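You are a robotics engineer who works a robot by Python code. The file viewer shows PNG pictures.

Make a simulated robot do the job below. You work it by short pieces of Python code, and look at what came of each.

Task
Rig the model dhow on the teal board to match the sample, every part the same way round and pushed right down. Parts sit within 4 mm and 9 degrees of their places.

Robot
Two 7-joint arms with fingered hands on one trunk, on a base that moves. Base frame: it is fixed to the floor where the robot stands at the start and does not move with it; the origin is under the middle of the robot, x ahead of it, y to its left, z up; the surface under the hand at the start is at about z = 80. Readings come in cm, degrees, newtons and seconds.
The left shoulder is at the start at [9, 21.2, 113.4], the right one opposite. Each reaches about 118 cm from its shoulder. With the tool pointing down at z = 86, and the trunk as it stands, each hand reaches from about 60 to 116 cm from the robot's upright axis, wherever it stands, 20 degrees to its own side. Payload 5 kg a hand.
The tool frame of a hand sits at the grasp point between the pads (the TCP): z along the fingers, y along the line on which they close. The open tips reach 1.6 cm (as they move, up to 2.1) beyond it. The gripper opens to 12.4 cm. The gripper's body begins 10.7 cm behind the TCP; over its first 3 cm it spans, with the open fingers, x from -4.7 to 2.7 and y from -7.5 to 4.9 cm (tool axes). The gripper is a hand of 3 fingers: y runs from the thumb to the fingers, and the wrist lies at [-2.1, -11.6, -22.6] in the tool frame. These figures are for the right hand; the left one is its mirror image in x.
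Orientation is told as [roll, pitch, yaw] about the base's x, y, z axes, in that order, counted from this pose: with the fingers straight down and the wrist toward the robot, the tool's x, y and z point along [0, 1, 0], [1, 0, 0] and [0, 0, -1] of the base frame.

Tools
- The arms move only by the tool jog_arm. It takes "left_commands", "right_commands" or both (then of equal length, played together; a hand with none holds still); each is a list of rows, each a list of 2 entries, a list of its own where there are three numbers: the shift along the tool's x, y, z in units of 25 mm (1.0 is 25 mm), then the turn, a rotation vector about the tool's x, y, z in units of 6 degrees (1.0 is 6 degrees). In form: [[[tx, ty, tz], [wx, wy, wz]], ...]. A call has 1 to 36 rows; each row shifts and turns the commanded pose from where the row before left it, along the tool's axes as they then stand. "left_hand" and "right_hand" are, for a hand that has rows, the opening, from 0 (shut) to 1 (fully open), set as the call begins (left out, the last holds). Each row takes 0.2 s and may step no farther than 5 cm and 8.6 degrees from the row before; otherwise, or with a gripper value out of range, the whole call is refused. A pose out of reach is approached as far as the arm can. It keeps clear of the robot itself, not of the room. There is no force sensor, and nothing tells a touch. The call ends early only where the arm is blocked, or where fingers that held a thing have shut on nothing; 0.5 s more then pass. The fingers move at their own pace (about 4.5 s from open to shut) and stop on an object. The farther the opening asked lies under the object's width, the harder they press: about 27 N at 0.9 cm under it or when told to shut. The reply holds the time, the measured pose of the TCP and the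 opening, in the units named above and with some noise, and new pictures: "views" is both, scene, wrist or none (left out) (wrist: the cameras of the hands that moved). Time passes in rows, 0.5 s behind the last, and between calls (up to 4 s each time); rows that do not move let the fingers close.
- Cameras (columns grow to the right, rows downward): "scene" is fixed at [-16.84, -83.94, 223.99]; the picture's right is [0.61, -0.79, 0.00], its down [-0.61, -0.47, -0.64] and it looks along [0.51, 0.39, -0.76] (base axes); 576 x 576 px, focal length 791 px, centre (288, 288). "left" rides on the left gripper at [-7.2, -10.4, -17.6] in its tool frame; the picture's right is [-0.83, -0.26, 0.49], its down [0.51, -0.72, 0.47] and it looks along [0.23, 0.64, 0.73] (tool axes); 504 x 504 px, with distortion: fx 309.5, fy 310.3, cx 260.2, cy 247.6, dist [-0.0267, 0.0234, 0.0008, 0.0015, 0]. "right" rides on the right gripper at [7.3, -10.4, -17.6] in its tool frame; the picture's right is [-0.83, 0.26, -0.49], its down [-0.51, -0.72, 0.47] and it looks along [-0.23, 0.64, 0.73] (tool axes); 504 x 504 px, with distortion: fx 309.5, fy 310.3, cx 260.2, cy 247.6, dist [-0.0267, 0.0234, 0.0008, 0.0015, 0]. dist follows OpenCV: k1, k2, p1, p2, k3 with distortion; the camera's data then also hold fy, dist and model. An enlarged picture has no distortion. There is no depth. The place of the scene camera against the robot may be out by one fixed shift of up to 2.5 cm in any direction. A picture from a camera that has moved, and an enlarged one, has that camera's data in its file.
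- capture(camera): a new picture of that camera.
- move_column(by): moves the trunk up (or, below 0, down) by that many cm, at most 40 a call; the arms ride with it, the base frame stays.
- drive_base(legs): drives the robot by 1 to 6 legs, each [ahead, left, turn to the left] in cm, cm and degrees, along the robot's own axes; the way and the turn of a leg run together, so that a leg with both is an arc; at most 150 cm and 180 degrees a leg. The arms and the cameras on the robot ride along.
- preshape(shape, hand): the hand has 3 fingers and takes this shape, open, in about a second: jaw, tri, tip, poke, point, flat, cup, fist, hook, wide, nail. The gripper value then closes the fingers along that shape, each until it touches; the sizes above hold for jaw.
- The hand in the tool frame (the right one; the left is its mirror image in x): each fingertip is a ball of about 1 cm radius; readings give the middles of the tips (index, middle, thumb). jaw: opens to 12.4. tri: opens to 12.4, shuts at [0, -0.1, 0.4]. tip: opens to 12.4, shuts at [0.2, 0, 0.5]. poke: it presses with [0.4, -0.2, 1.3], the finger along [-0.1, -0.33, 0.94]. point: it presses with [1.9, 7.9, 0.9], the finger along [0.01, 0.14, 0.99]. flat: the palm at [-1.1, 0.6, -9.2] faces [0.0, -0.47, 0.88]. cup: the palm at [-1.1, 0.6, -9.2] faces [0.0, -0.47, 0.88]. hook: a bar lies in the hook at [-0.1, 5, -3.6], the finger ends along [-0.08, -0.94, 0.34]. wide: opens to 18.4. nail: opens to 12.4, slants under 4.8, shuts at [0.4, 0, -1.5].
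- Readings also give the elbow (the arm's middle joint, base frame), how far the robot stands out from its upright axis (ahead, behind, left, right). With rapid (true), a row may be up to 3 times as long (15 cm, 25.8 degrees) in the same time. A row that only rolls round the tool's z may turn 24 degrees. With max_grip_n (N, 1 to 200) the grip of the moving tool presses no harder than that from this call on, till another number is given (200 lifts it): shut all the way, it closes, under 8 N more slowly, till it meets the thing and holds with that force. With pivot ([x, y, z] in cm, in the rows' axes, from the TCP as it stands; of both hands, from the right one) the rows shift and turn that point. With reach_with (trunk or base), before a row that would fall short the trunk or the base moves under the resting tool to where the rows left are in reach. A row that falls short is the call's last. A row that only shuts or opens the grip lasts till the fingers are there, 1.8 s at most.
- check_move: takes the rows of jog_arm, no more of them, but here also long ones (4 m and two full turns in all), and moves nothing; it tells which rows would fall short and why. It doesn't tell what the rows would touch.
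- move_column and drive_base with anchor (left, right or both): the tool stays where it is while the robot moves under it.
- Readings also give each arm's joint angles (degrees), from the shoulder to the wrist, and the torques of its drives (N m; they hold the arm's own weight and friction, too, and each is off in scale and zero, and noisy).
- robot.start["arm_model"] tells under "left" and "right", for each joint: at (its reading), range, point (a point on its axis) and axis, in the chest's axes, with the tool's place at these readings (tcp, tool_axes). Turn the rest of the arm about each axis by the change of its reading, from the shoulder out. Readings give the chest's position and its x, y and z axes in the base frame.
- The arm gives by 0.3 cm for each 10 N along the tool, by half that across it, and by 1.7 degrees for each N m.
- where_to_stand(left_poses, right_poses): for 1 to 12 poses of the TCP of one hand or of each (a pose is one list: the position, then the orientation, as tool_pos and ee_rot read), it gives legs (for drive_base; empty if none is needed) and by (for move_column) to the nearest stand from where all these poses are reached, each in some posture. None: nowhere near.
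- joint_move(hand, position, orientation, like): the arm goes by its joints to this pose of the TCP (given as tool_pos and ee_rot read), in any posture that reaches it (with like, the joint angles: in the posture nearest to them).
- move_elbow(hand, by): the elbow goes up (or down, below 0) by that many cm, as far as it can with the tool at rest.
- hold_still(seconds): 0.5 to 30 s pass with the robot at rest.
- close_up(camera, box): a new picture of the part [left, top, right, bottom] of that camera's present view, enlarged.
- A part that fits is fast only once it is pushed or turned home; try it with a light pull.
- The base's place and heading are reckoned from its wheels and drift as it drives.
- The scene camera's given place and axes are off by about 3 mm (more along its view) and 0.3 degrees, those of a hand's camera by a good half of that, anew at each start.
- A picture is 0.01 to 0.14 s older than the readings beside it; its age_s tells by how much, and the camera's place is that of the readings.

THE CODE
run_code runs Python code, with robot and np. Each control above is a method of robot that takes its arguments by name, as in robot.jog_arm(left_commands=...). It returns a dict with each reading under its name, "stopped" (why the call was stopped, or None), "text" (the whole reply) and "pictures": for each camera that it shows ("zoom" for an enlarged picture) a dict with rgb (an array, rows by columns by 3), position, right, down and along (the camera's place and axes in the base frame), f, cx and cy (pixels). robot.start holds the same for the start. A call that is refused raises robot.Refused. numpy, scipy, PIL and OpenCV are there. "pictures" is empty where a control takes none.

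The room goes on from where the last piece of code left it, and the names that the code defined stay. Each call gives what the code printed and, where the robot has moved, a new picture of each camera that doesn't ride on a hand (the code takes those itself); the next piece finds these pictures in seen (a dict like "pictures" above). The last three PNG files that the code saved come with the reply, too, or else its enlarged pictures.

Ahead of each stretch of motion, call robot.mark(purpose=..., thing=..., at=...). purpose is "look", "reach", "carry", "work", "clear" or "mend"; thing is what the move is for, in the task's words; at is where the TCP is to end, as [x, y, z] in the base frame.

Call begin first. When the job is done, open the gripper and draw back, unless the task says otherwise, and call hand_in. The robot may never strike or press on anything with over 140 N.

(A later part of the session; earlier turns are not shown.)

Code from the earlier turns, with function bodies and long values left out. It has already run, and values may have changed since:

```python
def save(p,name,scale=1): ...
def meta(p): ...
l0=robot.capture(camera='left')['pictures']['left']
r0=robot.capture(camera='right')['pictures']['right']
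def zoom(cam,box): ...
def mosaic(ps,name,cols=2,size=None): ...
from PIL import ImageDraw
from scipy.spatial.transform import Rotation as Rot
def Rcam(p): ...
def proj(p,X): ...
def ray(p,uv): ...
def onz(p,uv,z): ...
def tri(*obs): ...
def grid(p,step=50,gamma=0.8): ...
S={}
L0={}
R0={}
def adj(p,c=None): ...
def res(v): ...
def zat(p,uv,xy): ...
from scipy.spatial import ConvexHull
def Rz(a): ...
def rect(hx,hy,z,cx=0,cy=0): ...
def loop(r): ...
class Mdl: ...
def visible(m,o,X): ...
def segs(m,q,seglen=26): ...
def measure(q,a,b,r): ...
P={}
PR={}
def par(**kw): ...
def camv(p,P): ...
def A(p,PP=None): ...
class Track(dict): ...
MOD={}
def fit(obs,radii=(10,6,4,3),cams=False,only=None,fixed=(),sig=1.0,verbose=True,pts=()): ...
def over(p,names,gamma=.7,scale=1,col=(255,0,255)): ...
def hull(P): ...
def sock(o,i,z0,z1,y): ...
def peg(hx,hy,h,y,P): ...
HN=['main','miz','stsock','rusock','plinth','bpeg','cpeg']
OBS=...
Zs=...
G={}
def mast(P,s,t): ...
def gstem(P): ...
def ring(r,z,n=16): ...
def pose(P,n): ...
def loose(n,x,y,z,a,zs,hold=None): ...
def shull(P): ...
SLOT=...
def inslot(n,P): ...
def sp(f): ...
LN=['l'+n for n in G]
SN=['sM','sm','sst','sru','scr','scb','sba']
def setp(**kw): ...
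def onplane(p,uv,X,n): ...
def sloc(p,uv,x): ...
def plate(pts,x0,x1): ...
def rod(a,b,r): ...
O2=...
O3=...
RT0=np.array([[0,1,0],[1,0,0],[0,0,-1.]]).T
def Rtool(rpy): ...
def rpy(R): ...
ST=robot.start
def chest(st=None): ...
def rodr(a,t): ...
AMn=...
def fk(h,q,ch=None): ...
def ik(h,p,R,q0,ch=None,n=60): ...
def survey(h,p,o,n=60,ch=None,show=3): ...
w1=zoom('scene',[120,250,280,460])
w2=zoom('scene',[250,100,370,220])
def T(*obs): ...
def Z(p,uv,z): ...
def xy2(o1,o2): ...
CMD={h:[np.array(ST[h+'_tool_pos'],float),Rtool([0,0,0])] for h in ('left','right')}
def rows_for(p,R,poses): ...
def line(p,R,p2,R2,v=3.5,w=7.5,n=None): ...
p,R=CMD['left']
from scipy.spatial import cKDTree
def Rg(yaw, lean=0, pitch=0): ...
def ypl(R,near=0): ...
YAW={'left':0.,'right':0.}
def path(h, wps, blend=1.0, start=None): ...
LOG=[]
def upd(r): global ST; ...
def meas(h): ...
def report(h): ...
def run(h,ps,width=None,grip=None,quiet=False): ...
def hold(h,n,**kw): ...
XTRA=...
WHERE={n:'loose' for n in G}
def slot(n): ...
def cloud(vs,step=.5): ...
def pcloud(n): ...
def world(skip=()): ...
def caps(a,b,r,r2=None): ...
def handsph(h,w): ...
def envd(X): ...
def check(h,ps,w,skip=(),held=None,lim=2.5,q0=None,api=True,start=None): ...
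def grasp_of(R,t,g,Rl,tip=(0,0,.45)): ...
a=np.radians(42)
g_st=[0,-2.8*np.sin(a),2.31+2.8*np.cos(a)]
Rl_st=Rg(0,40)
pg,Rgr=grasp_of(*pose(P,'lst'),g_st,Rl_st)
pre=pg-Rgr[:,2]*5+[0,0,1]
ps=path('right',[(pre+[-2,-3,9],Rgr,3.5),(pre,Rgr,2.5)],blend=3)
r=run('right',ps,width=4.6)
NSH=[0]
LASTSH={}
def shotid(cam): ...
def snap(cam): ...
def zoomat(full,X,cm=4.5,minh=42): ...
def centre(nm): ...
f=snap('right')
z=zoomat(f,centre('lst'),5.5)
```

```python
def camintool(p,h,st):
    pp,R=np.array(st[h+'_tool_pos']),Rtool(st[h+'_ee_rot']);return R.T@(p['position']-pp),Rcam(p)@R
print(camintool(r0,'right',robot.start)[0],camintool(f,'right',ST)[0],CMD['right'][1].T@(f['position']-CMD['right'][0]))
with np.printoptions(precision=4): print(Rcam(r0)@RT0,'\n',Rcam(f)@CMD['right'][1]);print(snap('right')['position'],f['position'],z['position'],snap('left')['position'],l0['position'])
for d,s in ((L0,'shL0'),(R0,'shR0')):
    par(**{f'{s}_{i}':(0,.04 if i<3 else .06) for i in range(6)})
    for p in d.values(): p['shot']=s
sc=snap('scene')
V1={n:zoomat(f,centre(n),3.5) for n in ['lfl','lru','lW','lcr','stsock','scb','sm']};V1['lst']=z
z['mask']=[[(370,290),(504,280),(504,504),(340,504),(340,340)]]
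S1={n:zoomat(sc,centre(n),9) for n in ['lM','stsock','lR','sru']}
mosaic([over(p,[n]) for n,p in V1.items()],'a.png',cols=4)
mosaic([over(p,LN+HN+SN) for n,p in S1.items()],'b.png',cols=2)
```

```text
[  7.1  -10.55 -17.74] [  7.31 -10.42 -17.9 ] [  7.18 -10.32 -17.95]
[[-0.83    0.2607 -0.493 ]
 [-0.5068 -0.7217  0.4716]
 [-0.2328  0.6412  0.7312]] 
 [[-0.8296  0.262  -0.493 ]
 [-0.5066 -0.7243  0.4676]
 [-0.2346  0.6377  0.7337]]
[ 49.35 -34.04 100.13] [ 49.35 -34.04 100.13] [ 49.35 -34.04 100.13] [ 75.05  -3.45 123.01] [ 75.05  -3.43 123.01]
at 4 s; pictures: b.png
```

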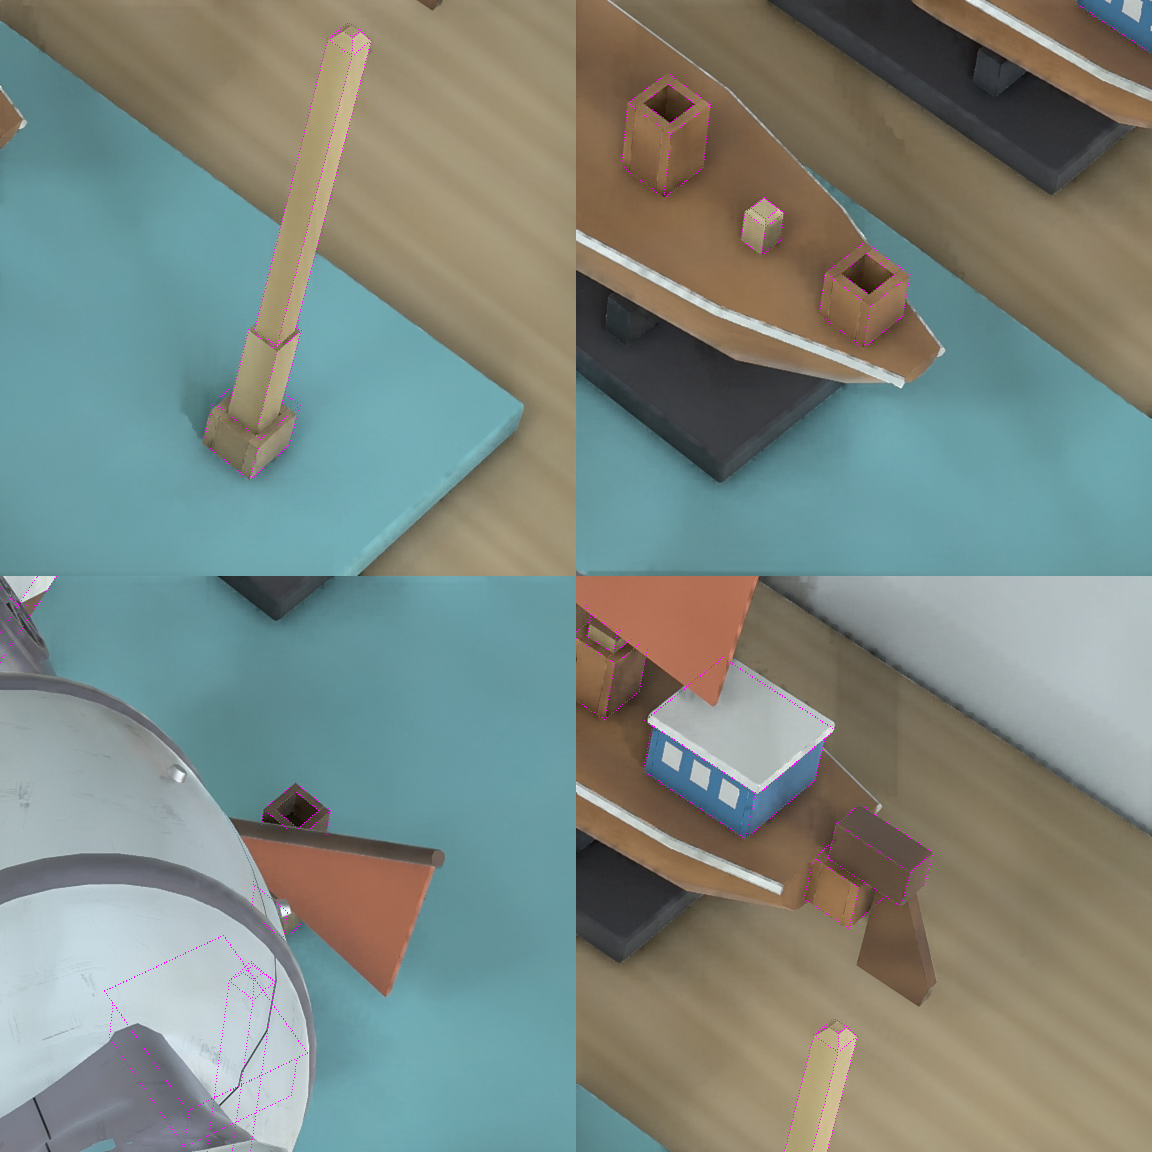

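```python
setp(cbh=3.2,rft=.3,rfx=2.4,rfy=2.7,crx=1.35,cry=1.35,lst_hh=2.3,lM_hh=2.3,lm_hh=2.3,lm_ho=1.1,st_cl=2.2,Rr_h=4.4,m_s=4.3);PR['rft']=(.3,.03)
par(crc=(.15,.05))
G['cr']=lambda P:Mdl().prism(rect(P['crx'],P['cry'],0),rect(P['crx'],P['cry'],P['crh']-P['crc']),rect(P['crx']-P['crc'],P['cry']-P['crc'],P['crh']))
O4=[(n,V1[n]) for n in ['lfl','lru','lW','lcr','stsock','scb','sm','lst']]+[('lM',S1['lM']),('stsock',S1['stsock']),('cpeg',S1['stsock']),('lR',S1['lR']),('sru',S1['sru'])]
def lp(n,v): return lambda P:pose(P,n)[0]@np.array(v(P) if callable(v) else v,float)+pose(P,n)[1]
pts=[(lp('lst',[-1.1,1.1,0]),z,((858-756)/1.5,328/1.5)),(lp('lst',[1.1,1.1,0]),z,((927-756)/1.5,196/1.5))]*5
ALL=OBS+O2+O3+O4
fit(ALL[:-13]+ALL[-5:],pts=pts,radii=(5,),cams=True,verbose=False)
fit(ALL,radii=(10,6,4,3),cams=True)
mosaic([over(V1[n],[n]) for n in ['lst','lfl','lru','lW','lcr','stsock']],'a.png',cols=3)
mosaic([over(V1['scb'],['scb','sm','sru']),over(V1['sm'],['sm']),over(L0['crate'],['lcr']),over(S['rud'],LN)],'b.png',cols=2)
print({k:round(v,2) for k,v in P.items() if k.startswith('sh')})
```

```text
n 1781 med 0.24 M_s=7.00(0.02) M_t=23.45(0.06) Rr_h=4.46(0.02) W_h=4.48(0.02) bh=3.18(0.01) br=1.31(0.01) cbh=3.28(0.01) cbx=2.18(0.01) cby=2.49(0.01) ch=0.15(0.01) chh=0.24(0.01) crc=0.01(0.01) crh=2.79(0.01) crx=1.30(0.00) cry=1.31(0.00) deck=89.73(0.10) fh=2.33(0.02) fl_z=21.48(0.04) fw=0.83(0.00) ha=-9.36(0.08) hx=86.79(0.08) hy=-27.19(0.08) lM_a=-9.81(0.47) lM_hh=2.53(0.05) lM_ho=1.11(0.01) lM_hx=0.01(0.03) lM_hy=-0.01(0.01) lM_p=-0.01(0.14) lM_r=-0.02(0.04) lM_x=83.71(0.09) lM_y=-51.95(0.07) lM_z=-0.00(0.02) lR_a=170.68(0.97) lR_ho=0.78(0.04) lR_hx=0.01(0.04) lR_hy=0.01(0.04) lR_p=-0.06(0.26) lR_r=0.08(0.28) lR_x=70.25(0.07) lR_y=-41.70(0.07) lR_z=1.99(0.07) lW_a=-6.07(0.34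) lW_ho=0.77(0.01) lW_hx=-0.02(0.01) lW_hy=-0.04(0.02) lW_p=-0.16(0.14) lW_r=-0.27(0.16) lW_x=76.41(0.08) lW_y=1.84(0.10) lW_z=2.00(0.02) lba_a=0.00(8.00) lba_p=-0.01(0.29) lba_r=-0.08(0.28) lba_x=79.76(0.08) lba_y=-13.13(0.09) lba_z=0.00(0.02) lcb_a=-24.40(0.22) lcb_p=-0.47(0.23) lcb_r=0.07(0.23) lcb_x=63.10(0.06) lcb_y=-42.97(0.06) lcb_z=-0.00(0.02) lcr_a=-16.52(0.24) lcr_p=0.72(0.17) lcr_r=-0.44(0.18) lcr_x=76.39(0.09) lcr_y=11.90(0.11) lcr_z=-0.02(0.01) left0=-0.01(0.09) left1=0.15(0.08) left2=-0.25(0.10) left3=-0.09(0.07) left4=-0.18(0.08) left5=0.12(0.08) lfl_a=-99.26(0.23) lfl_ho=0.78(0.01) lfl_hx=0.00(0.03) lfl_hy=0.02(0.01) lfl_p=-0.09(0.24) lfl_r=-0.06(0.14) lfl_x=60.40(0.06) lfl_y=-33.95(0.06) lfl_z=1.21(0.04) lm_a=-9.37(0.58) lm_hh=2.20(0.20) lm_ho=1.11(0.01) lm_hx=-0.01(0.02) lm_hy=-0.02(0.02) lm_p=-0.01(0.08) lm_r=-0.00(0.07) lm_x=57.15(0.07) lm_y=-47.56(0.06) lm_z=-0.00(0.02) lru_a=170.36(0.37) lru_ho=1.13(0.01) lru_hx=0.02(0.02) lru_hy=0.01(0.02) lru_p=0.07(0.28) lru_r=0.10(0.23) lru_x=73.68(0.07) lru_y=-14.91(0.08) lru_z=5.15(0.02) lst_a=79.34(0.33) lst_hh=2.32(0.02) lst_ho=1.11(0.01) lst_hx=-0.09(0.03) lst_hy=0.00(0.02) lst_p=0.38(0.28) lst_r=0.37(0.24) lst_x=69.67(0.07) lst_y=-27.38(0.07) lst_z=0.01(0.02) mH=3.17(0.01) m_s=4.01(0.02) m_t=17.46(0.03) ml=0.65(0.01) mt=0.20(0.01) mtl=0.45(0.03) mu=0.50(0.00) pg=0.51(0.00) pgh=1.60(0.02) plh=0.96(0.01) plx=1.84(0.01) ply=2.15(0.01) rft=0.46(0.01) rfx=2.39(0.01) rfy=2.69(0.01) rh=1.94(0.01) ri=0.68(0.01) right0=-0.15(0.07) right1=0.12(0.05) right2=0.22(0.09) right3=-0.11(0.07) right4=0.23(0.05) right5=-0.23(0.06) ro=1.09(0.01) ruB=-2.38(0.02) ruH=-0.01(0.01) rw=0.74(0.01) ry0=-0.70(0.02) ry1=2.78(0.02) sH=3.59(0.01) sa=171.77(0.08) scene0=1.02(0.13) scene1=0.65(0.13) scene2=-1.00(0.25) scene3=-0.29(0.04) scene4=-0.11(0.05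) scene5=-0.19(0.06) sdeck=88.14(0.10) si=0.68(0.00) sl=0.82(0.00) sli=0.54(0.01) so=1.08(0.00) stH=2.39(0.01) st_a=42.25(0.26) st_cl=2.38(0.03) st_cw=0.67(0.01) st_dz=-0.35(0.04) st_h=2.66(0.02) st_l=7.29(0.03) st_w=0.65(0.00) sx=109.42(0.11) sy=-19.20(0.10) y_bar=5.98(0.01) y_cr=-4.98(0.01) y_miz=11.97(0.02) y_pl=18.46(0.03) y_ru=24.54(0.04) y_st=-9.97(0.02) zb=81.55(0.10)
{'sh1_0': np.float64(-0.01), 'sh1_1': np.float64(0.02), 'sh1_2': np.float64(0.02), 'sh1_3': np.float64(0.0), 'sh1_4': np.float64(0.05), 'sh1_5': np.float64(-0.04), 'sh2_0': 0.0, 'sh2_1': 0.0, 'sh2_2': 0.0, 'sh2_3': 0.0, 'sh2_4': 0.0, 'sh2_5': 0.0, 'shL0_0': np.float64(-0.0), 'shL0_1': np.float64(0.01), 'shL0_2': np.float64(-0.02), 'shL0_3': np.float64(-0.01), 'shL0_4': np.float64(-0.03), 'shL0_5': np.float64(0.02), 'shR0_0': np.float64(-0.0), 'shR0_1': np.float64(-0.01), 'shR0_2': np.float64(-0.0), 'shR0_3': np.float64(-0.02), 'shR0_4': np.float64(-0.02), 'shR0_5': np.float64(-0.0)}
at 4 s; pictures: a.png, b.png
```

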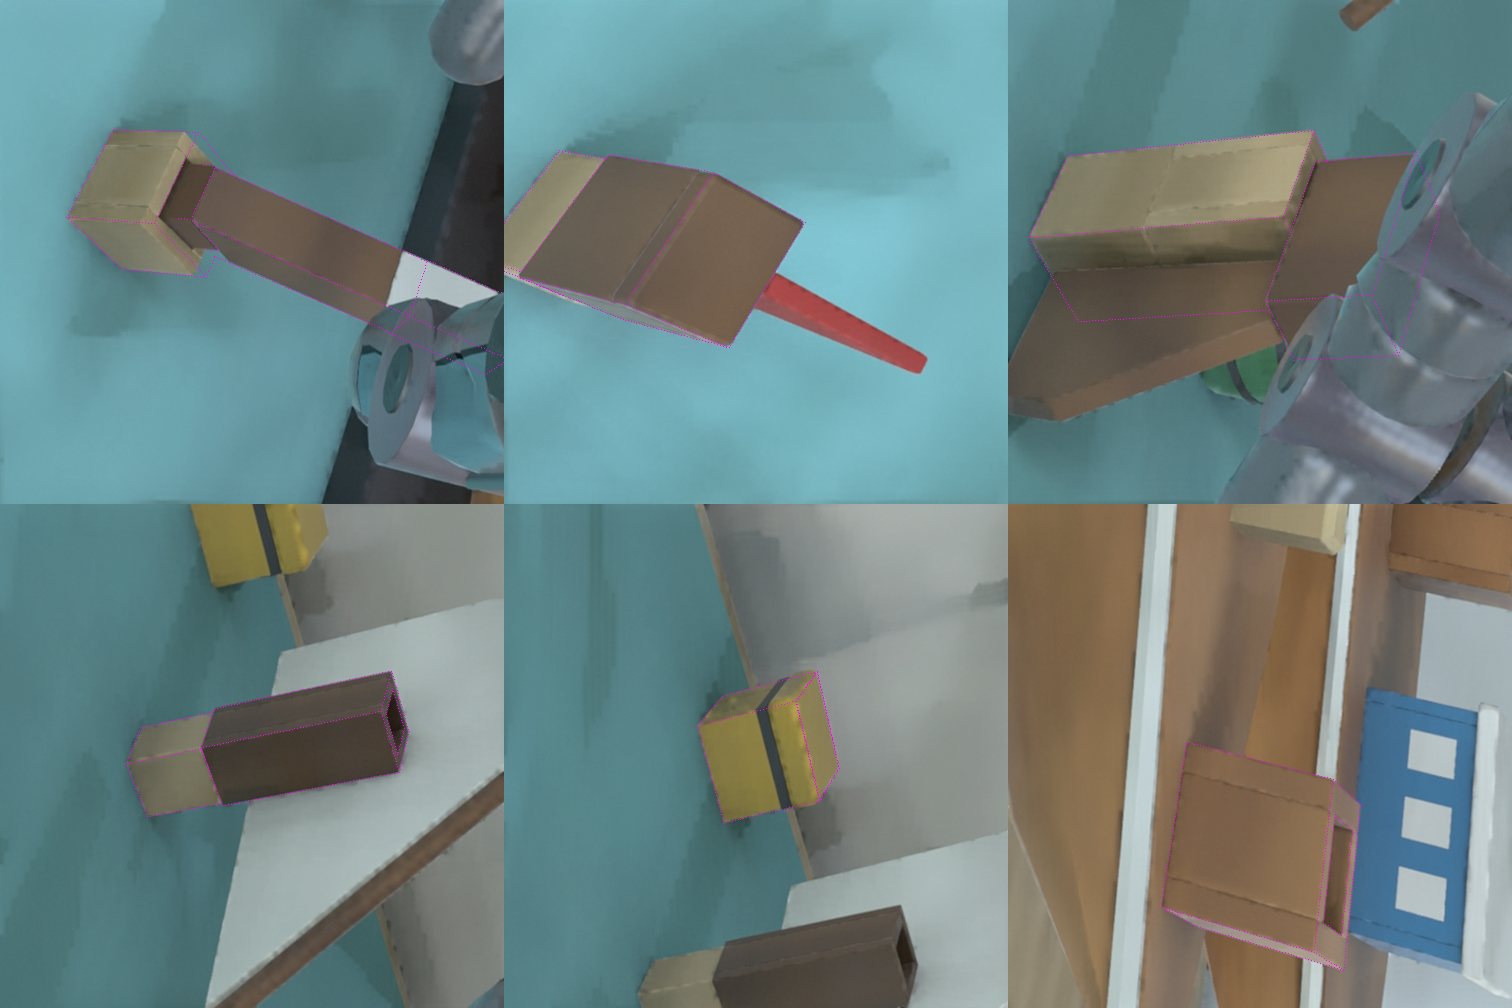

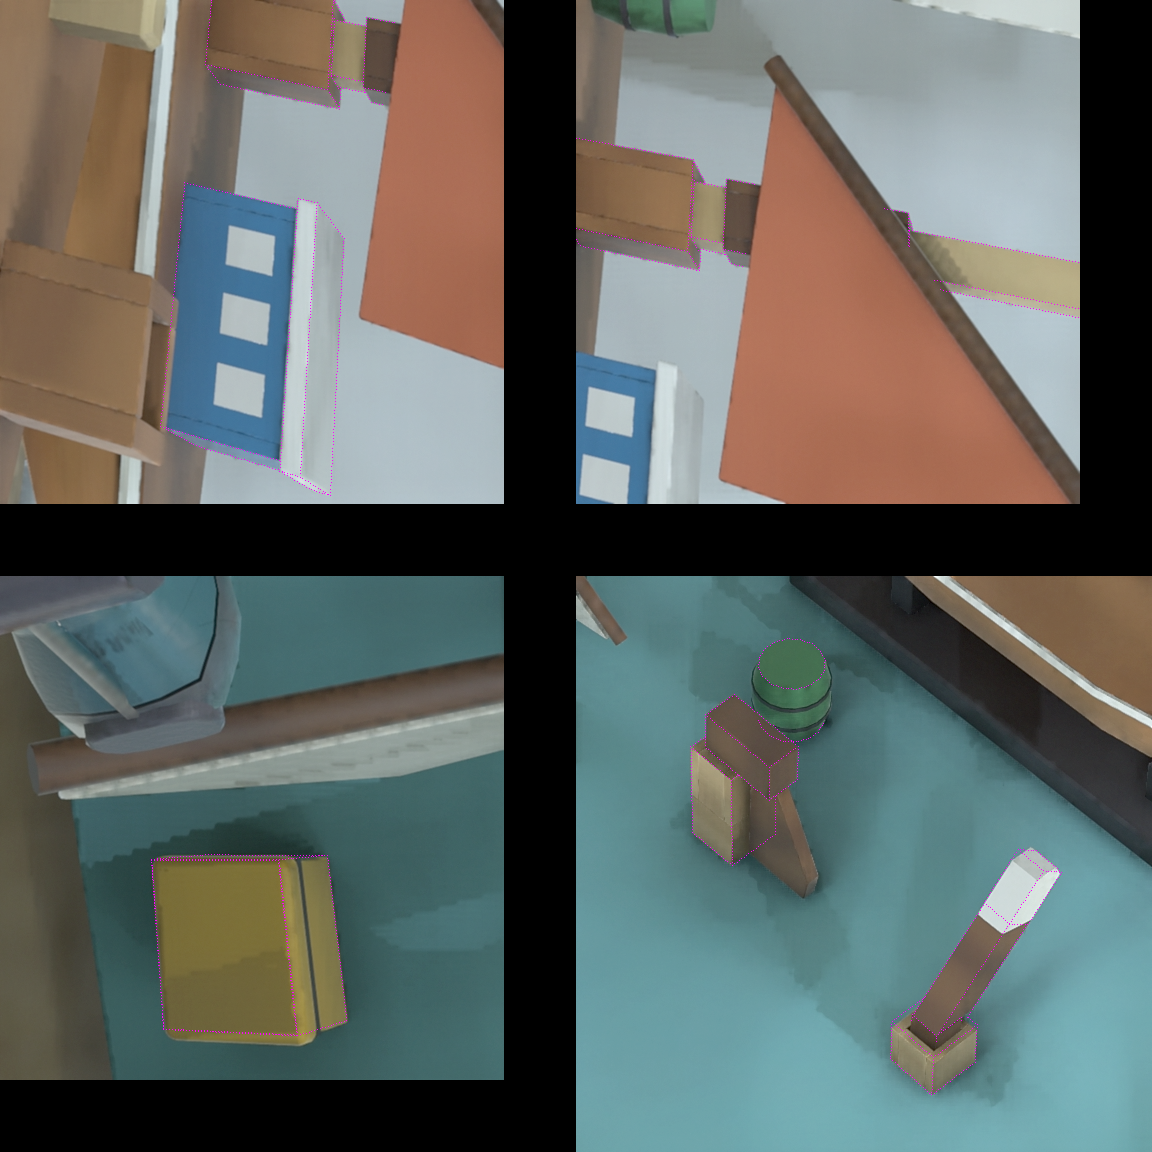

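```python
setp(lst_hh=2.0,st_cl=2.8,lM_hh=2.1,lm_hh=2.1)
par(crl=(1.39,.05),crz=(1.85,.2));setp(crc=.15,crh=2.8)
G['cr']=lambda P:Mdl().box(P['crx'],P['crx'],0,P['crz'],skip=(1,)).prism(rect(P['crl'],P['crl'],P['crz']),rect(P['crl'],P['crl'],P['crh']-P['crc']),rect(P['crl']-P['crc'],P['crl']-P['crc'],P['crh']),skip=(0,))
fit(ALL,radii=(5,3),cams=True,verbose=False)
def pp(*pre): print(' '.join(f'{k}={v:.2f}' for k,v in P.items() if any(k.startswith(a) for a in pre)))
pp('lst','st_','cr','h','deck','zb','lM_hh')
CIT={'left':[camintool(l0,'left',robot.start)],'right':[camintool(r0,'right',robot.start),camintool(f,'right',ST)]};CITK={('right',len(LOG))}
def toolpose(full):
    h=full['cam']
    if (h,len(LOG)) not in CITK: CITK.add((h,len(LOG)));CIT[h].append(camintool(full,h,ST))
    t=np.mean([c[0] for c in CIT[h]],0);M=Rot.from_matrix([c[1] for c in CIT[h]]).mean().as_matrix()
    R=Rcam(full).T@M;return full['position']-R@t,R
tp=toolpose(f);print(tp[0]-CMD['right'][0],ypl(tp[1])-ypl(CMD['right'][1]))
pg,Rgr=grasp_of(*pose(P,'lst'),g_st,Rl_st);print(pg,ypl(Rgr))
robot.mark(purpose='reach',thing='stem post',at=pg.tolist())
run('right',path('right',[(pg,Rgr,1.6)],blend=1.5),width=2.6)
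hold('right',2,width=0)
f=snap('right');z=zoomat(f,centre('lst'),5)
mosaic([over(f,LN+HN,scale=1.5),over(z,['lst'],scale=1.5)],'a.png')
```

```text
hx=86.78 hy=-27.18 ha=-9.37 deck=89.73 zb=81.55 st_h=2.65 st_a=42.28 st_l=7.26 st_w=0.64 st_cw=0.67 st_cl=2.75 crx=1.29 cry=1.31 crh=2.79 st_dz=-0.33 lM_hh=2.03 lst_x=69.67 lst_y=-27.38 lst_z=0.01 lst_a=79.27 lst_r=0.39 lst_p=0.38 lst_ho=1.11 lst_hh=1.96 lst_hx=-0.09 lst_hy=0.01 crc=0.14 crl=1.40 crz=1.85
[0.   0.08 0.11] [-0.25  0.04  0.1 ]
[ 71.25 -27.71  86.28] [79.26 39.55 -0.31]
t=5.7 stop=None pos [ 71.23 -27.8   86.26] err [-0.02 -0.09 -0.02] rot err [-0.15 -0.22 -0.06] w 2.45 
   q [-17.0, 114.2, 31.3, 122.4, 58.4, -13.9, -15.7] elbow [27.29, -63.9, 124.51] chest [7.52, -0.03, 114.61] 
   tips [[0.82, 2.17, 0.5], [-1.48, 2.24, 0.54], [0.08, -2.26, 0.23]] tq [17.84, 13.18, 9.31, -0.46, -0.29, 2.06, -0.06]
t=7.3 stop=None pos [ 71.15 -27.75  86.35] err [-0.1  -0.04  0.07] rot err [ 0.33  0.19 -0.16] w 0.51 
   q [-16.5, 114.5, 30.6, 122.3, 59.4, -13.2, -16.1] elbow [27.66, -64.02, 124.6] chest [7.49, 0.02, 114.61] 
   tips [[0.83, 1.18, 0.58], [-1.64, 1.18, 0.49], [-0.07, -1.54, 0.33]] tq [17.51, 12.86, 9.24, -2.61, -0.51, 1.32, -0.09]
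at 7 s; pictures: scene, a.png
```

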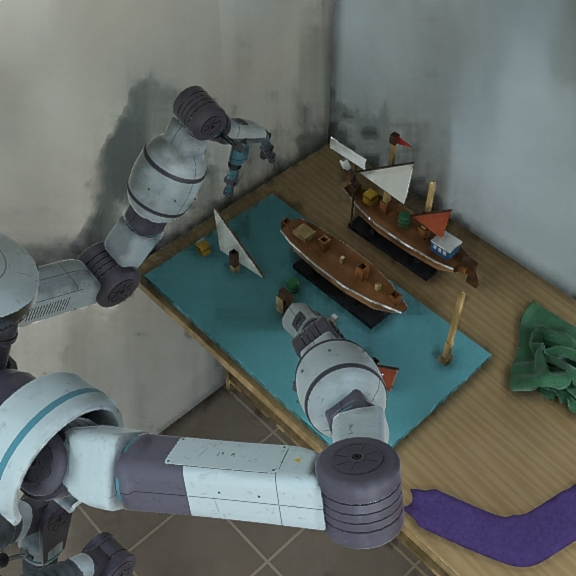

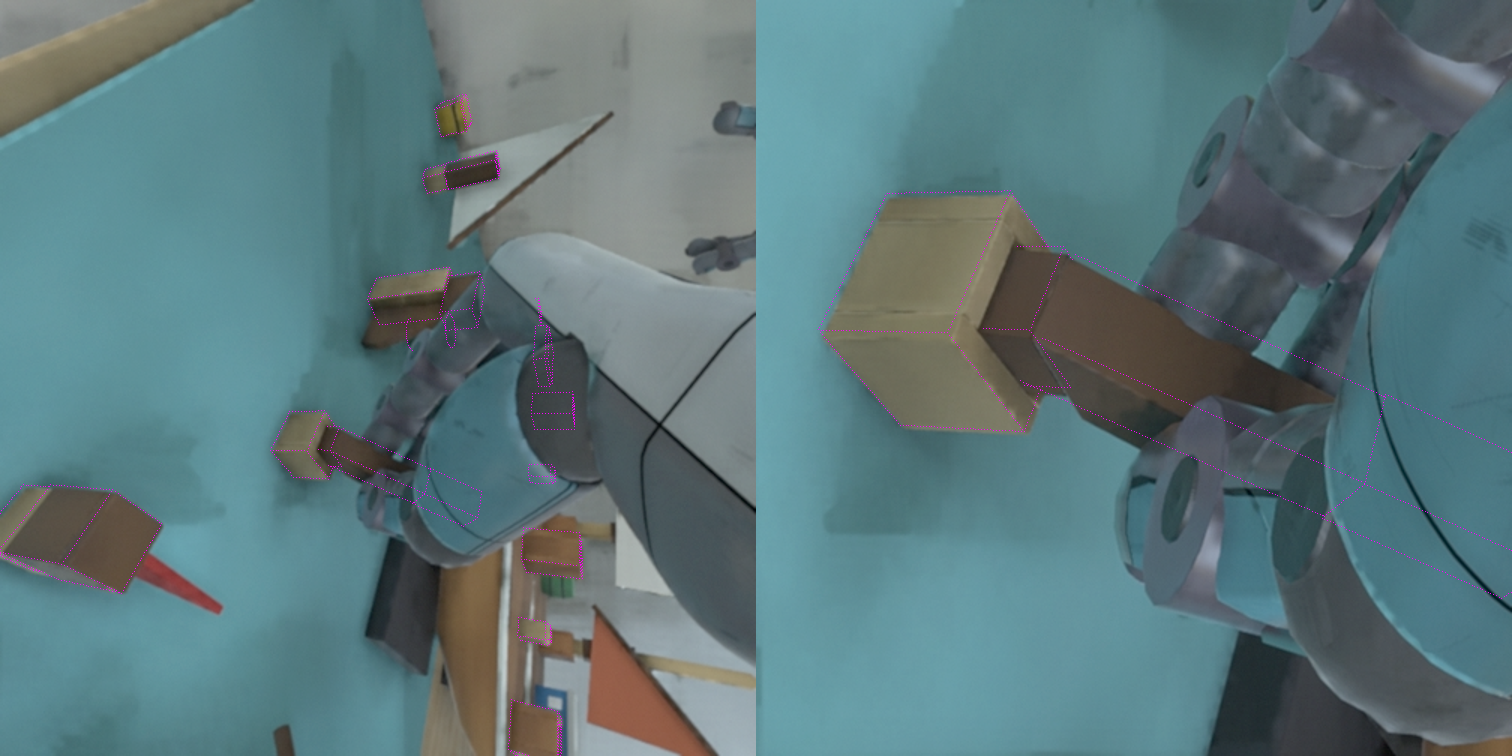

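```python
def tipsw(h,tp): return np.array(ST[h+'_fingertips'])@tp[1].T+tp[0]
def drawtips(im,p,X,scale=1):
    d=ImageDraw.Draw(im);q=A(p)
    for x in X:
        u,v=proj(q,x)[0]*scale;r=q['f']/np.dot(x-q['position'],q['along'])*scale
        d.ellipse([u-r,v-r,u+r,v+r],outline=(255,255,0));d.ellipse([u-2,v-2,u+2,v+2],fill=(255,255,0))
    return im
tp=toolpose(f);X=tipsw('right',tp);R,t=pose(P,'lst');Xl=(X-t)@R
Rx=Rot.from_euler('x',P['st_a'],degrees=True).as_matrix();print((Xl-[0,0,2.32])@Rx)
z2=zoomat(f,tp[0],3.5)
rr=robot.capture(camera='right');print(rr['text'])
mosaic([drawtips(over(z2,['lst'],scale=1.6),z2,X,1.6),over(z2,[],scale=1.6)],'a.png')
```

```text
[[ 1.16  0.05  1.96]
 [ 1.15 -0.2   4.42]
 [-1.56  0.17  2.87]]
taken
at 7 s; pictures: a.png
```

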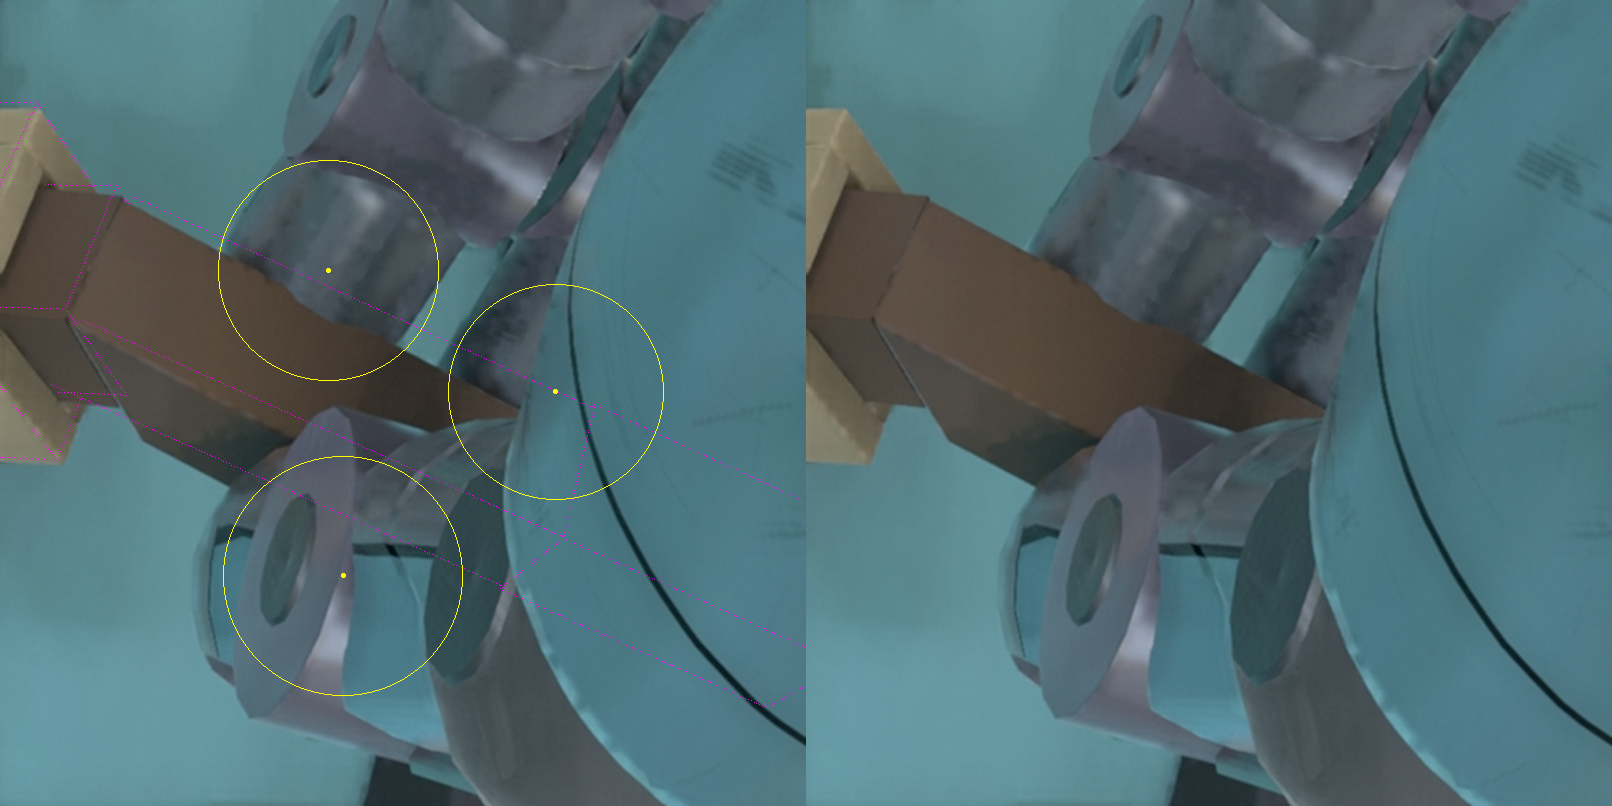

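```python
def set_held(n,R,t,tp):
    global HELD
    HELD=(n,tp[1].T@R,tp[1].T@(t-tp[0]));WHERE[n]='hand'
def tool_for(R,t):
    Rt=R@HELD[1].T;return t-Rt@HELD[2],Rt
up=np.array([0,0,1.])
R,t=pose(P,'lst');set_held('st',R,t-R[:,0]*.15,tp)
Rs_,ts_=slot('st');ph,Rh=tool_for(Rs_,ts_+up*(2.4+1.3));p0,R0_=CMD['right'];p0=p0+R0_[:,1]*.1
ps=path('right',[(p0+up*3.5,None,.9),(p0+up*12+[2,-2,0],(50,40),3),(ph+up*2.5+[-2,1,0],Rh,3),(ph,Rh,1.6)],blend=2)
check('right',ps,1,held=HELD)
robot.mark(purpose='carry',thing='stem post',at=(ph-up*3.7).tolist())
run('right',ps)
f=snap('right');tp=toolpose(f);sc=snap('scene')
def newpose(n,R,t,ps=.25,rs=3,k='cur'):
    a=np.degrees(np.arctan2(R[1,0],R[0,0]));e=Rot.from_matrix(R@Rz(a).T).as_euler('xyz',degrees=True)
    par(**{k+'_x':(t[0],ps),k+'_y':(t[1],ps),k+'_z':(t[2]-P['zb'],ps),k+'_a':(a+e[2],rs),k+'_r':(e[0],rs),k+'_p':(e[1],rs)})
    MOD[k]=lambda P:G[n](P).tf(*pose(P,k))
def predict(tp,**kw): newpose(HELD[0],tp[1]@HELD[1],tp[1]@HELD[2]+tp[0],**kw)
predict(tp)
z=zoomat(f,ts_+up*3.5,4.5);zs=zoomat(sc,ts_+up*4,6,minh=30)
mosaic([over(z,['cur','stsock','cpeg'],scale=1.5),over(zs,['cur','stsock','cpeg'],scale=1.3)],'a.png')
```

```text
20 rows; q end [-26. 139.  49.  97.  59. -80.  54.] margin 8 elbow [ 42.96 -50.41 130.9 ] 
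 near: {('held', 'board'): (0.18, 0), ('held', 'stsock'): (1.32, 19)}
  every row is in reach
t=11.6 stop=None pos [ 85.06 -38.66  98.34] err [ 0.03 -0.09  0.14] rot err [0.01 0.02 0.03] w 0.47 
   q [-24.9, 139.4, 48.7, 96.4, 59.0, -79.6, 54.2] elbow [42.73, -50.19, 131.54] chest [7.52, -0.02, 114.61] 
   tips [[0.83, 1.18, 0.58], [-1.64, 1.18, 0.49], [-0.07, -1.54, 0.33]] tq [27.58, 5.73, 9.0, -6.84, -1.31, -0.05, 0.03]
at 12 s; pictures: scene, a.png
```

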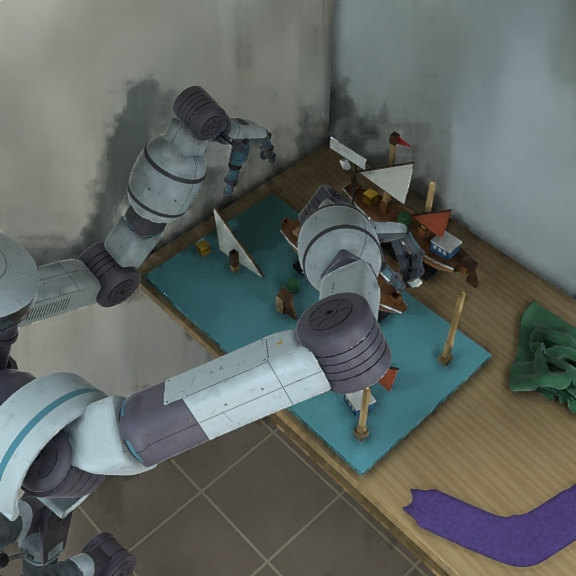

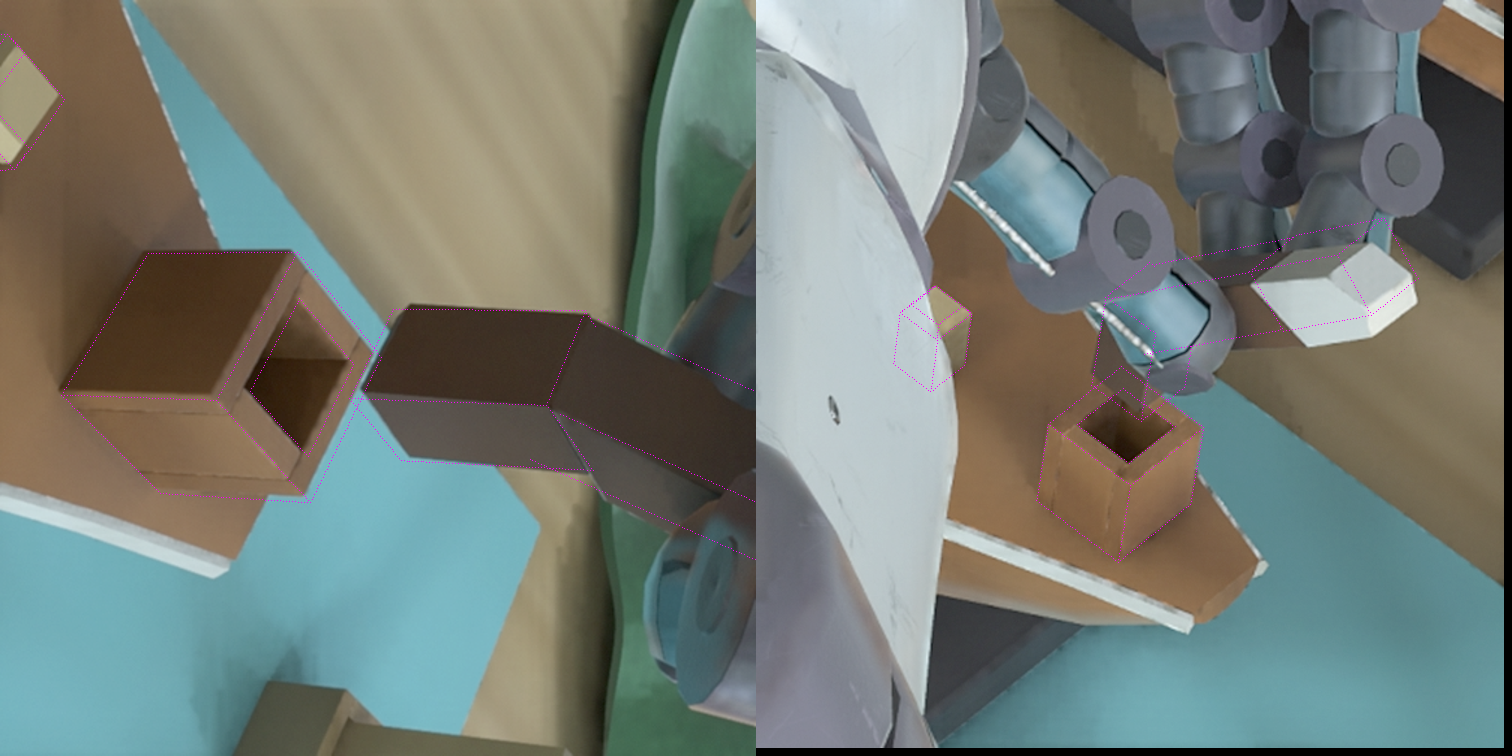

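```python
par(fc=(.25,.1))
def gstem(P):
    Rx=Rot.from_euler('x',P['st_a'],degrees=True).as_matrix();w=P['st_w'];l=P['st_l']
    return Mdl().prism(rect(w-.15,w-.15,0),rect(w,w,P['fc']),rect(w,w,P['st_h']))+Mdl().box(w,w,0,l-P['st_cl'],skip=(0,1)).box(P['st_cw'],P['st_cw'],l-P['st_cl'],l).tf(Rx,[0,0,P['st_h']+P['st_dz']])
G['st']=gstem
z['mask']=[[(504,130),(440,235),(504,290)],[(504,315),(425,370),(425,504),(504,504)]]
zs['mask']=[[(0,0),(140,0),(140,200),(155,340),(135,576),(0,576)],[(140,0),(330,150),(370,240),(360,300),(305,305),(265,245),(200,240),(140,140)],[(300,0),(540,0),(540,150),(490,185),(340,198)]]
CUR=['cur_'+k for k in 'xyzarp']
def shn(p): return [f"{p['shot']}_{i}" for i in range(6)]
zM=zoomat(f,pose(P,'lM')[1]+up*4,6)
O5=[('stsock',z),('lM',zM),('lm',zoomat(sc,centre('lm'),9)),('lfl',zoomat(sc,centre('lfl'),9))]
O5[2][1]['mask']=[[(0,0),(576,0),(576,130),(0,130)]]
ALL+=O5
fit(ALL,radii=(6,3),cams=True,verbose=False);pp('h','deck','zb','right',z['shot'])
fit([('cur',z),('cur',zs)],radii=(12,8,5,3),only=CUR+['fc'])
def rel(n,k='cur'):
    Rs_,ts_=slot(n);R,t=pose(P,k);print('in slot frame',Rs_.T@(t-ts_),'rot',np.degrees(Rot.from_matrix(Rs_.T@R).as_rotvec()))
rel('st')
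mosaic([over(z,['cur','stsock','cpeg'],scale=1.5),over(zs,['cur','stsock','cpeg'],scale=1.3)],'a.png')
mosaic([over(p,[n,'lcb']) for n,p in O5[1:3]],'b.png')
```

```text
right0=-0.12 right1=0.15 right2=0.19 right3=-0.08 right4=0.19 right5=-0.24 hx=86.82 hy=-27.24 ha=-9.41 deck=89.70 zb=81.52 sh4_0=0.04 sh4_1=0.01 sh4_2=-0.03 sh4_3=-0.02 sh4_4=-0.07 sh4_5=0.04
n 42 med 0.51 cur_a=-10.44(0.38) cur_p=-2.26(0.27) cur_r=-0.28(0.17) cur_x=85.17(0.01) cur_y=-37.19(0.02) cur_z=12.11(0.01) fc=0.05(0.02)
in slot frame [-0.   -0.1   3.93] rot [ 0.11 -2.27 -1.04]
at 12 s; pictures: a.png, b.png
```

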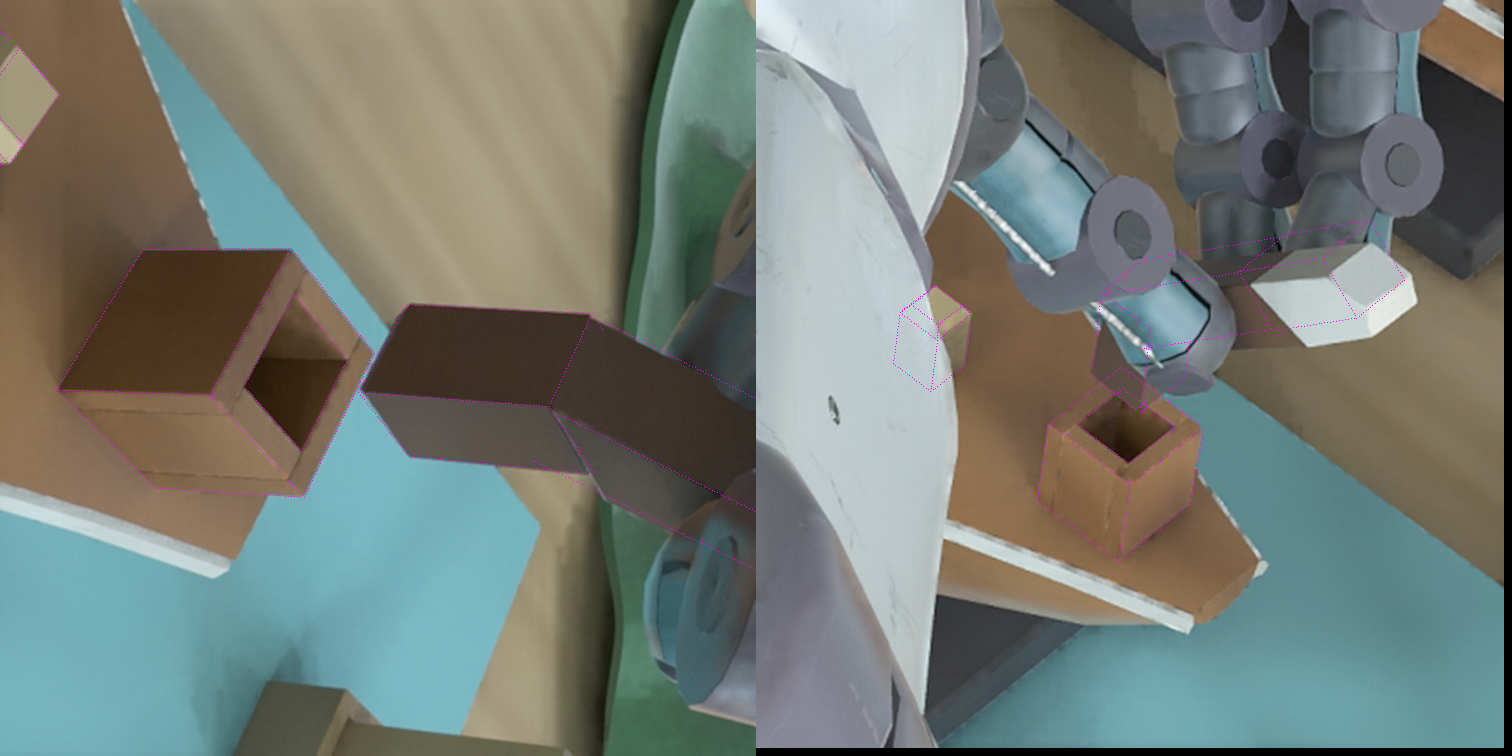

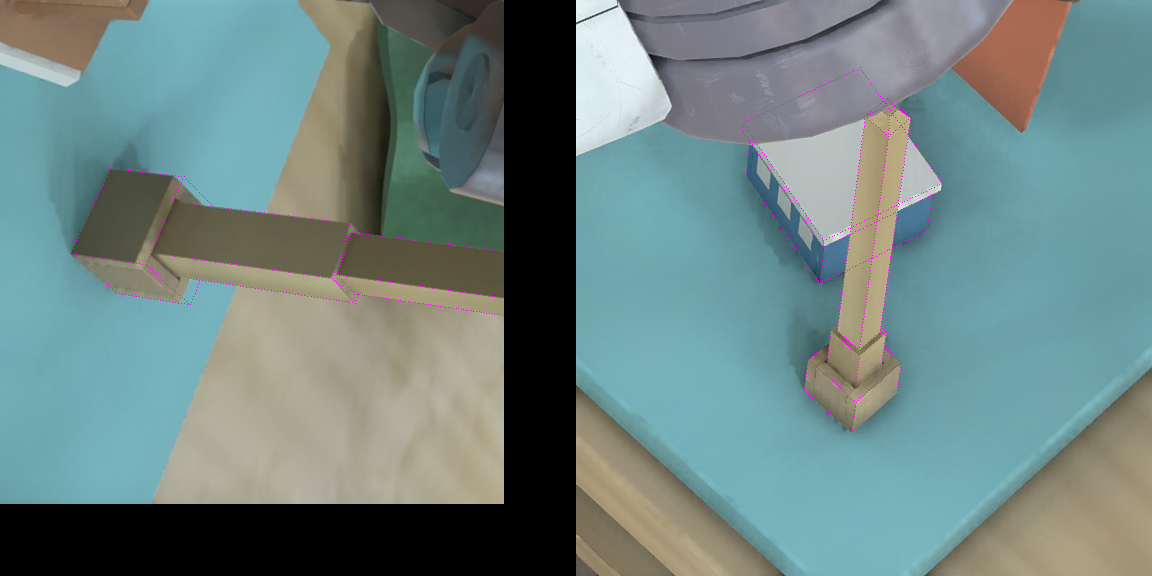

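```python
R,t=pose(P,'cur')
za=zoomat(f,t,2,minh=20);zb_=zoomat(sc,t-up*.7,2.4,minh=9)
mosaic([over(za,[],gamma=.5),over(za,['cur','stsock'],gamma=.5),over(zb_,[],gamma=.5),over(zb_,['cur','stsock'],gamma=.5)],'a.png')
```

```text
at 12 s; pictures: a.png
```

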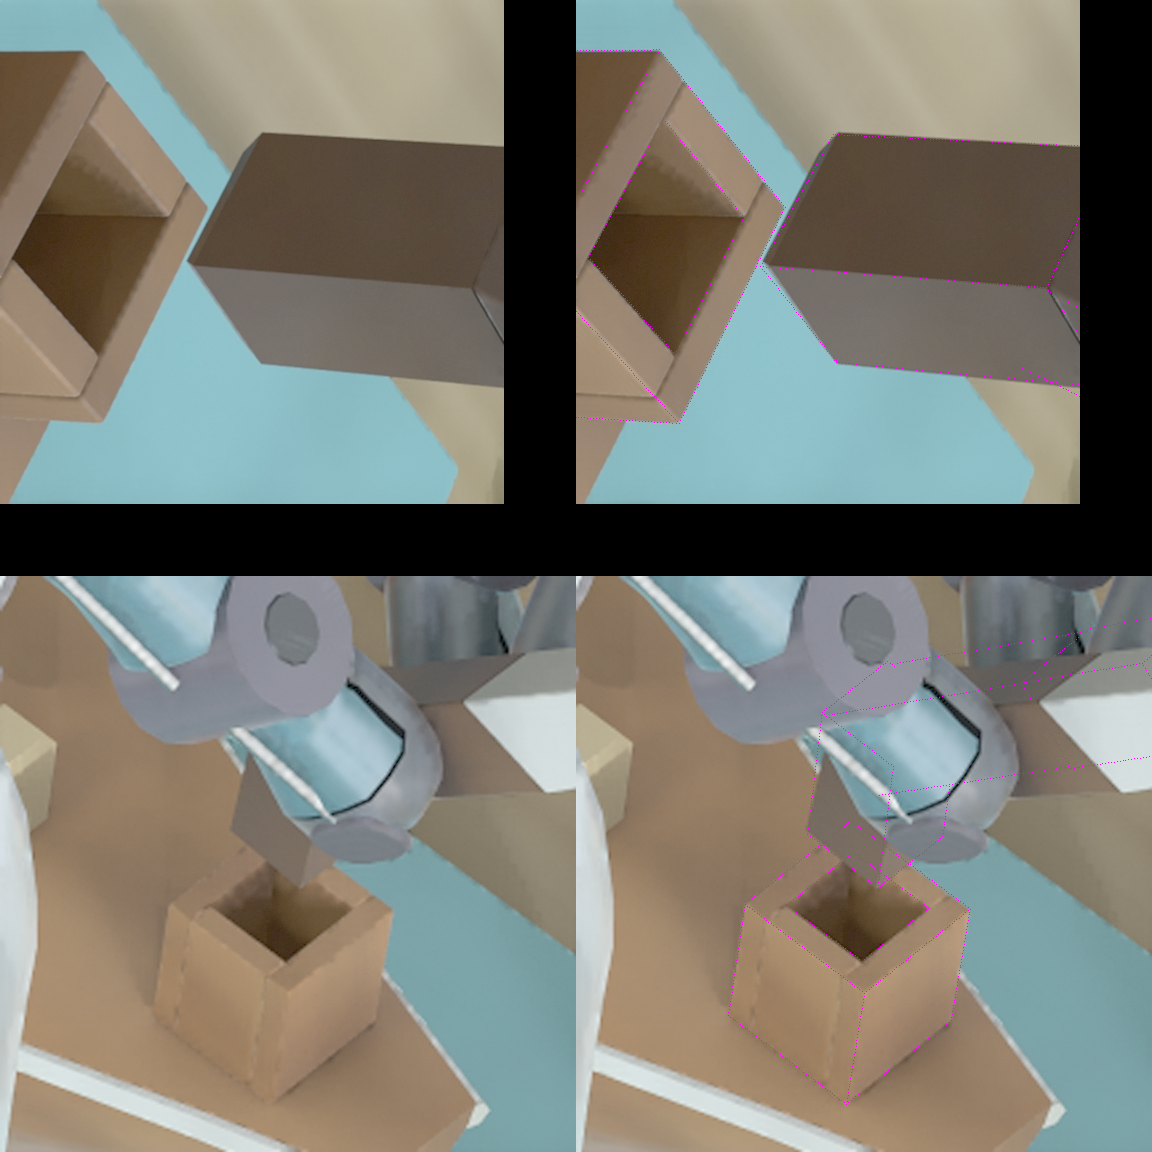

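```python
Rl,tl=pose(P,'lst');Rs,ts=shull(P)
def lloc(uv,x): return Rl.T@(onplane(Zs['stem'],uv,tl+Rl[:,0]*x,Rl[:,0])-tl)
cor={k:lloc(uv,-.67) for k,uv in dict(A=(333,228),B=(387,201),C=(394,128),D=(431,103),E=(439,117)).items()};print(cor,[lloc(uv,.67) for uv in [(288,193),(351,94),(386,68)]])
c_=lambda u,v:((u-756)/1.3,v/1.3)
pts=[(lp('cur',cor['A']),zs,c_(1252,285)),(lp('cur',cor['B']),zs,c_(1308,346)),(lp('cur',cor['D']),zs,c_(1370,315)),(lp('cur',cor['E']),zs,c_(1372,335)),
 (lp('cur',lambda P:[-.645,.645,P['fc']]),za,(191,262)),(lp('cur',lambda P:[.645,.645,P['fc']]),za,(263,132)),(lp('cur',lambda P:[-.645,-.645,P['fc']]),za,(262,364)),(lp('cur',[-.645,.645,2.65]),za,(473,288)),
 (lp('cur',lambda P:[-.645,.645,P['fc']]),zb_,(231,253)),(lp('cur',lambda P:[-.645,-.645,P['fc']]),zb_,(301,311))]
setp(fc=.24)
fit([],pts=pts,radii=(3,),only=CUR+['fc']);rel('st')
print([np.round(proj(A(p),fn(P))[0]-uv,1) for fn,p,uv in pts])
mosaic([over(z,['cur','stsock','cpeg'],scale=1.5),over(zs,['cur','stsock','cpeg'],scale=1.3)],'a.png')
```

```text
{'A': array([-0.67, -2.45,  6.15]), 'B': array([-0.67, -3.96,  5.72]), 'C': array([-0.67, -3.98,  8.03]), 'D': array([-0.67, -5.  ,  7.97]), 'E': array([-0.67, -5.27,  7.3 ])} [array([ 0.67, -2.52,  5.92]), array([ 0.67, -4.13,  7.72]), array([ 0.67, -5.08,  7.75])]
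n 20 med 0.41 cur_a=-11.28(0.32) cur_p=-1.27(0.24) cur_r=3.81(0.16) cur_x=85.18(0.01) cur_y=-37.16(0.01) cur_z=11.97(0.01) fc=0.22(0.02)
in slot frame [ 0.   -0.07  3.79] rot [ 3.97 -0.57 -1.82]
[array([ 0.9, -0.2]), array([-0.3,  0.9]), array([-1.5, -4.8]), array([0.5, 3.4]), array([2.7, 1.8]), array([-0.3,  0.5]), array([-2.5, -2.3]), array([-0.2,  0.2]), array([ 0.7, -0.4]), array([-0.5,  0.3])]
at 12 s; pictures: a.png
```

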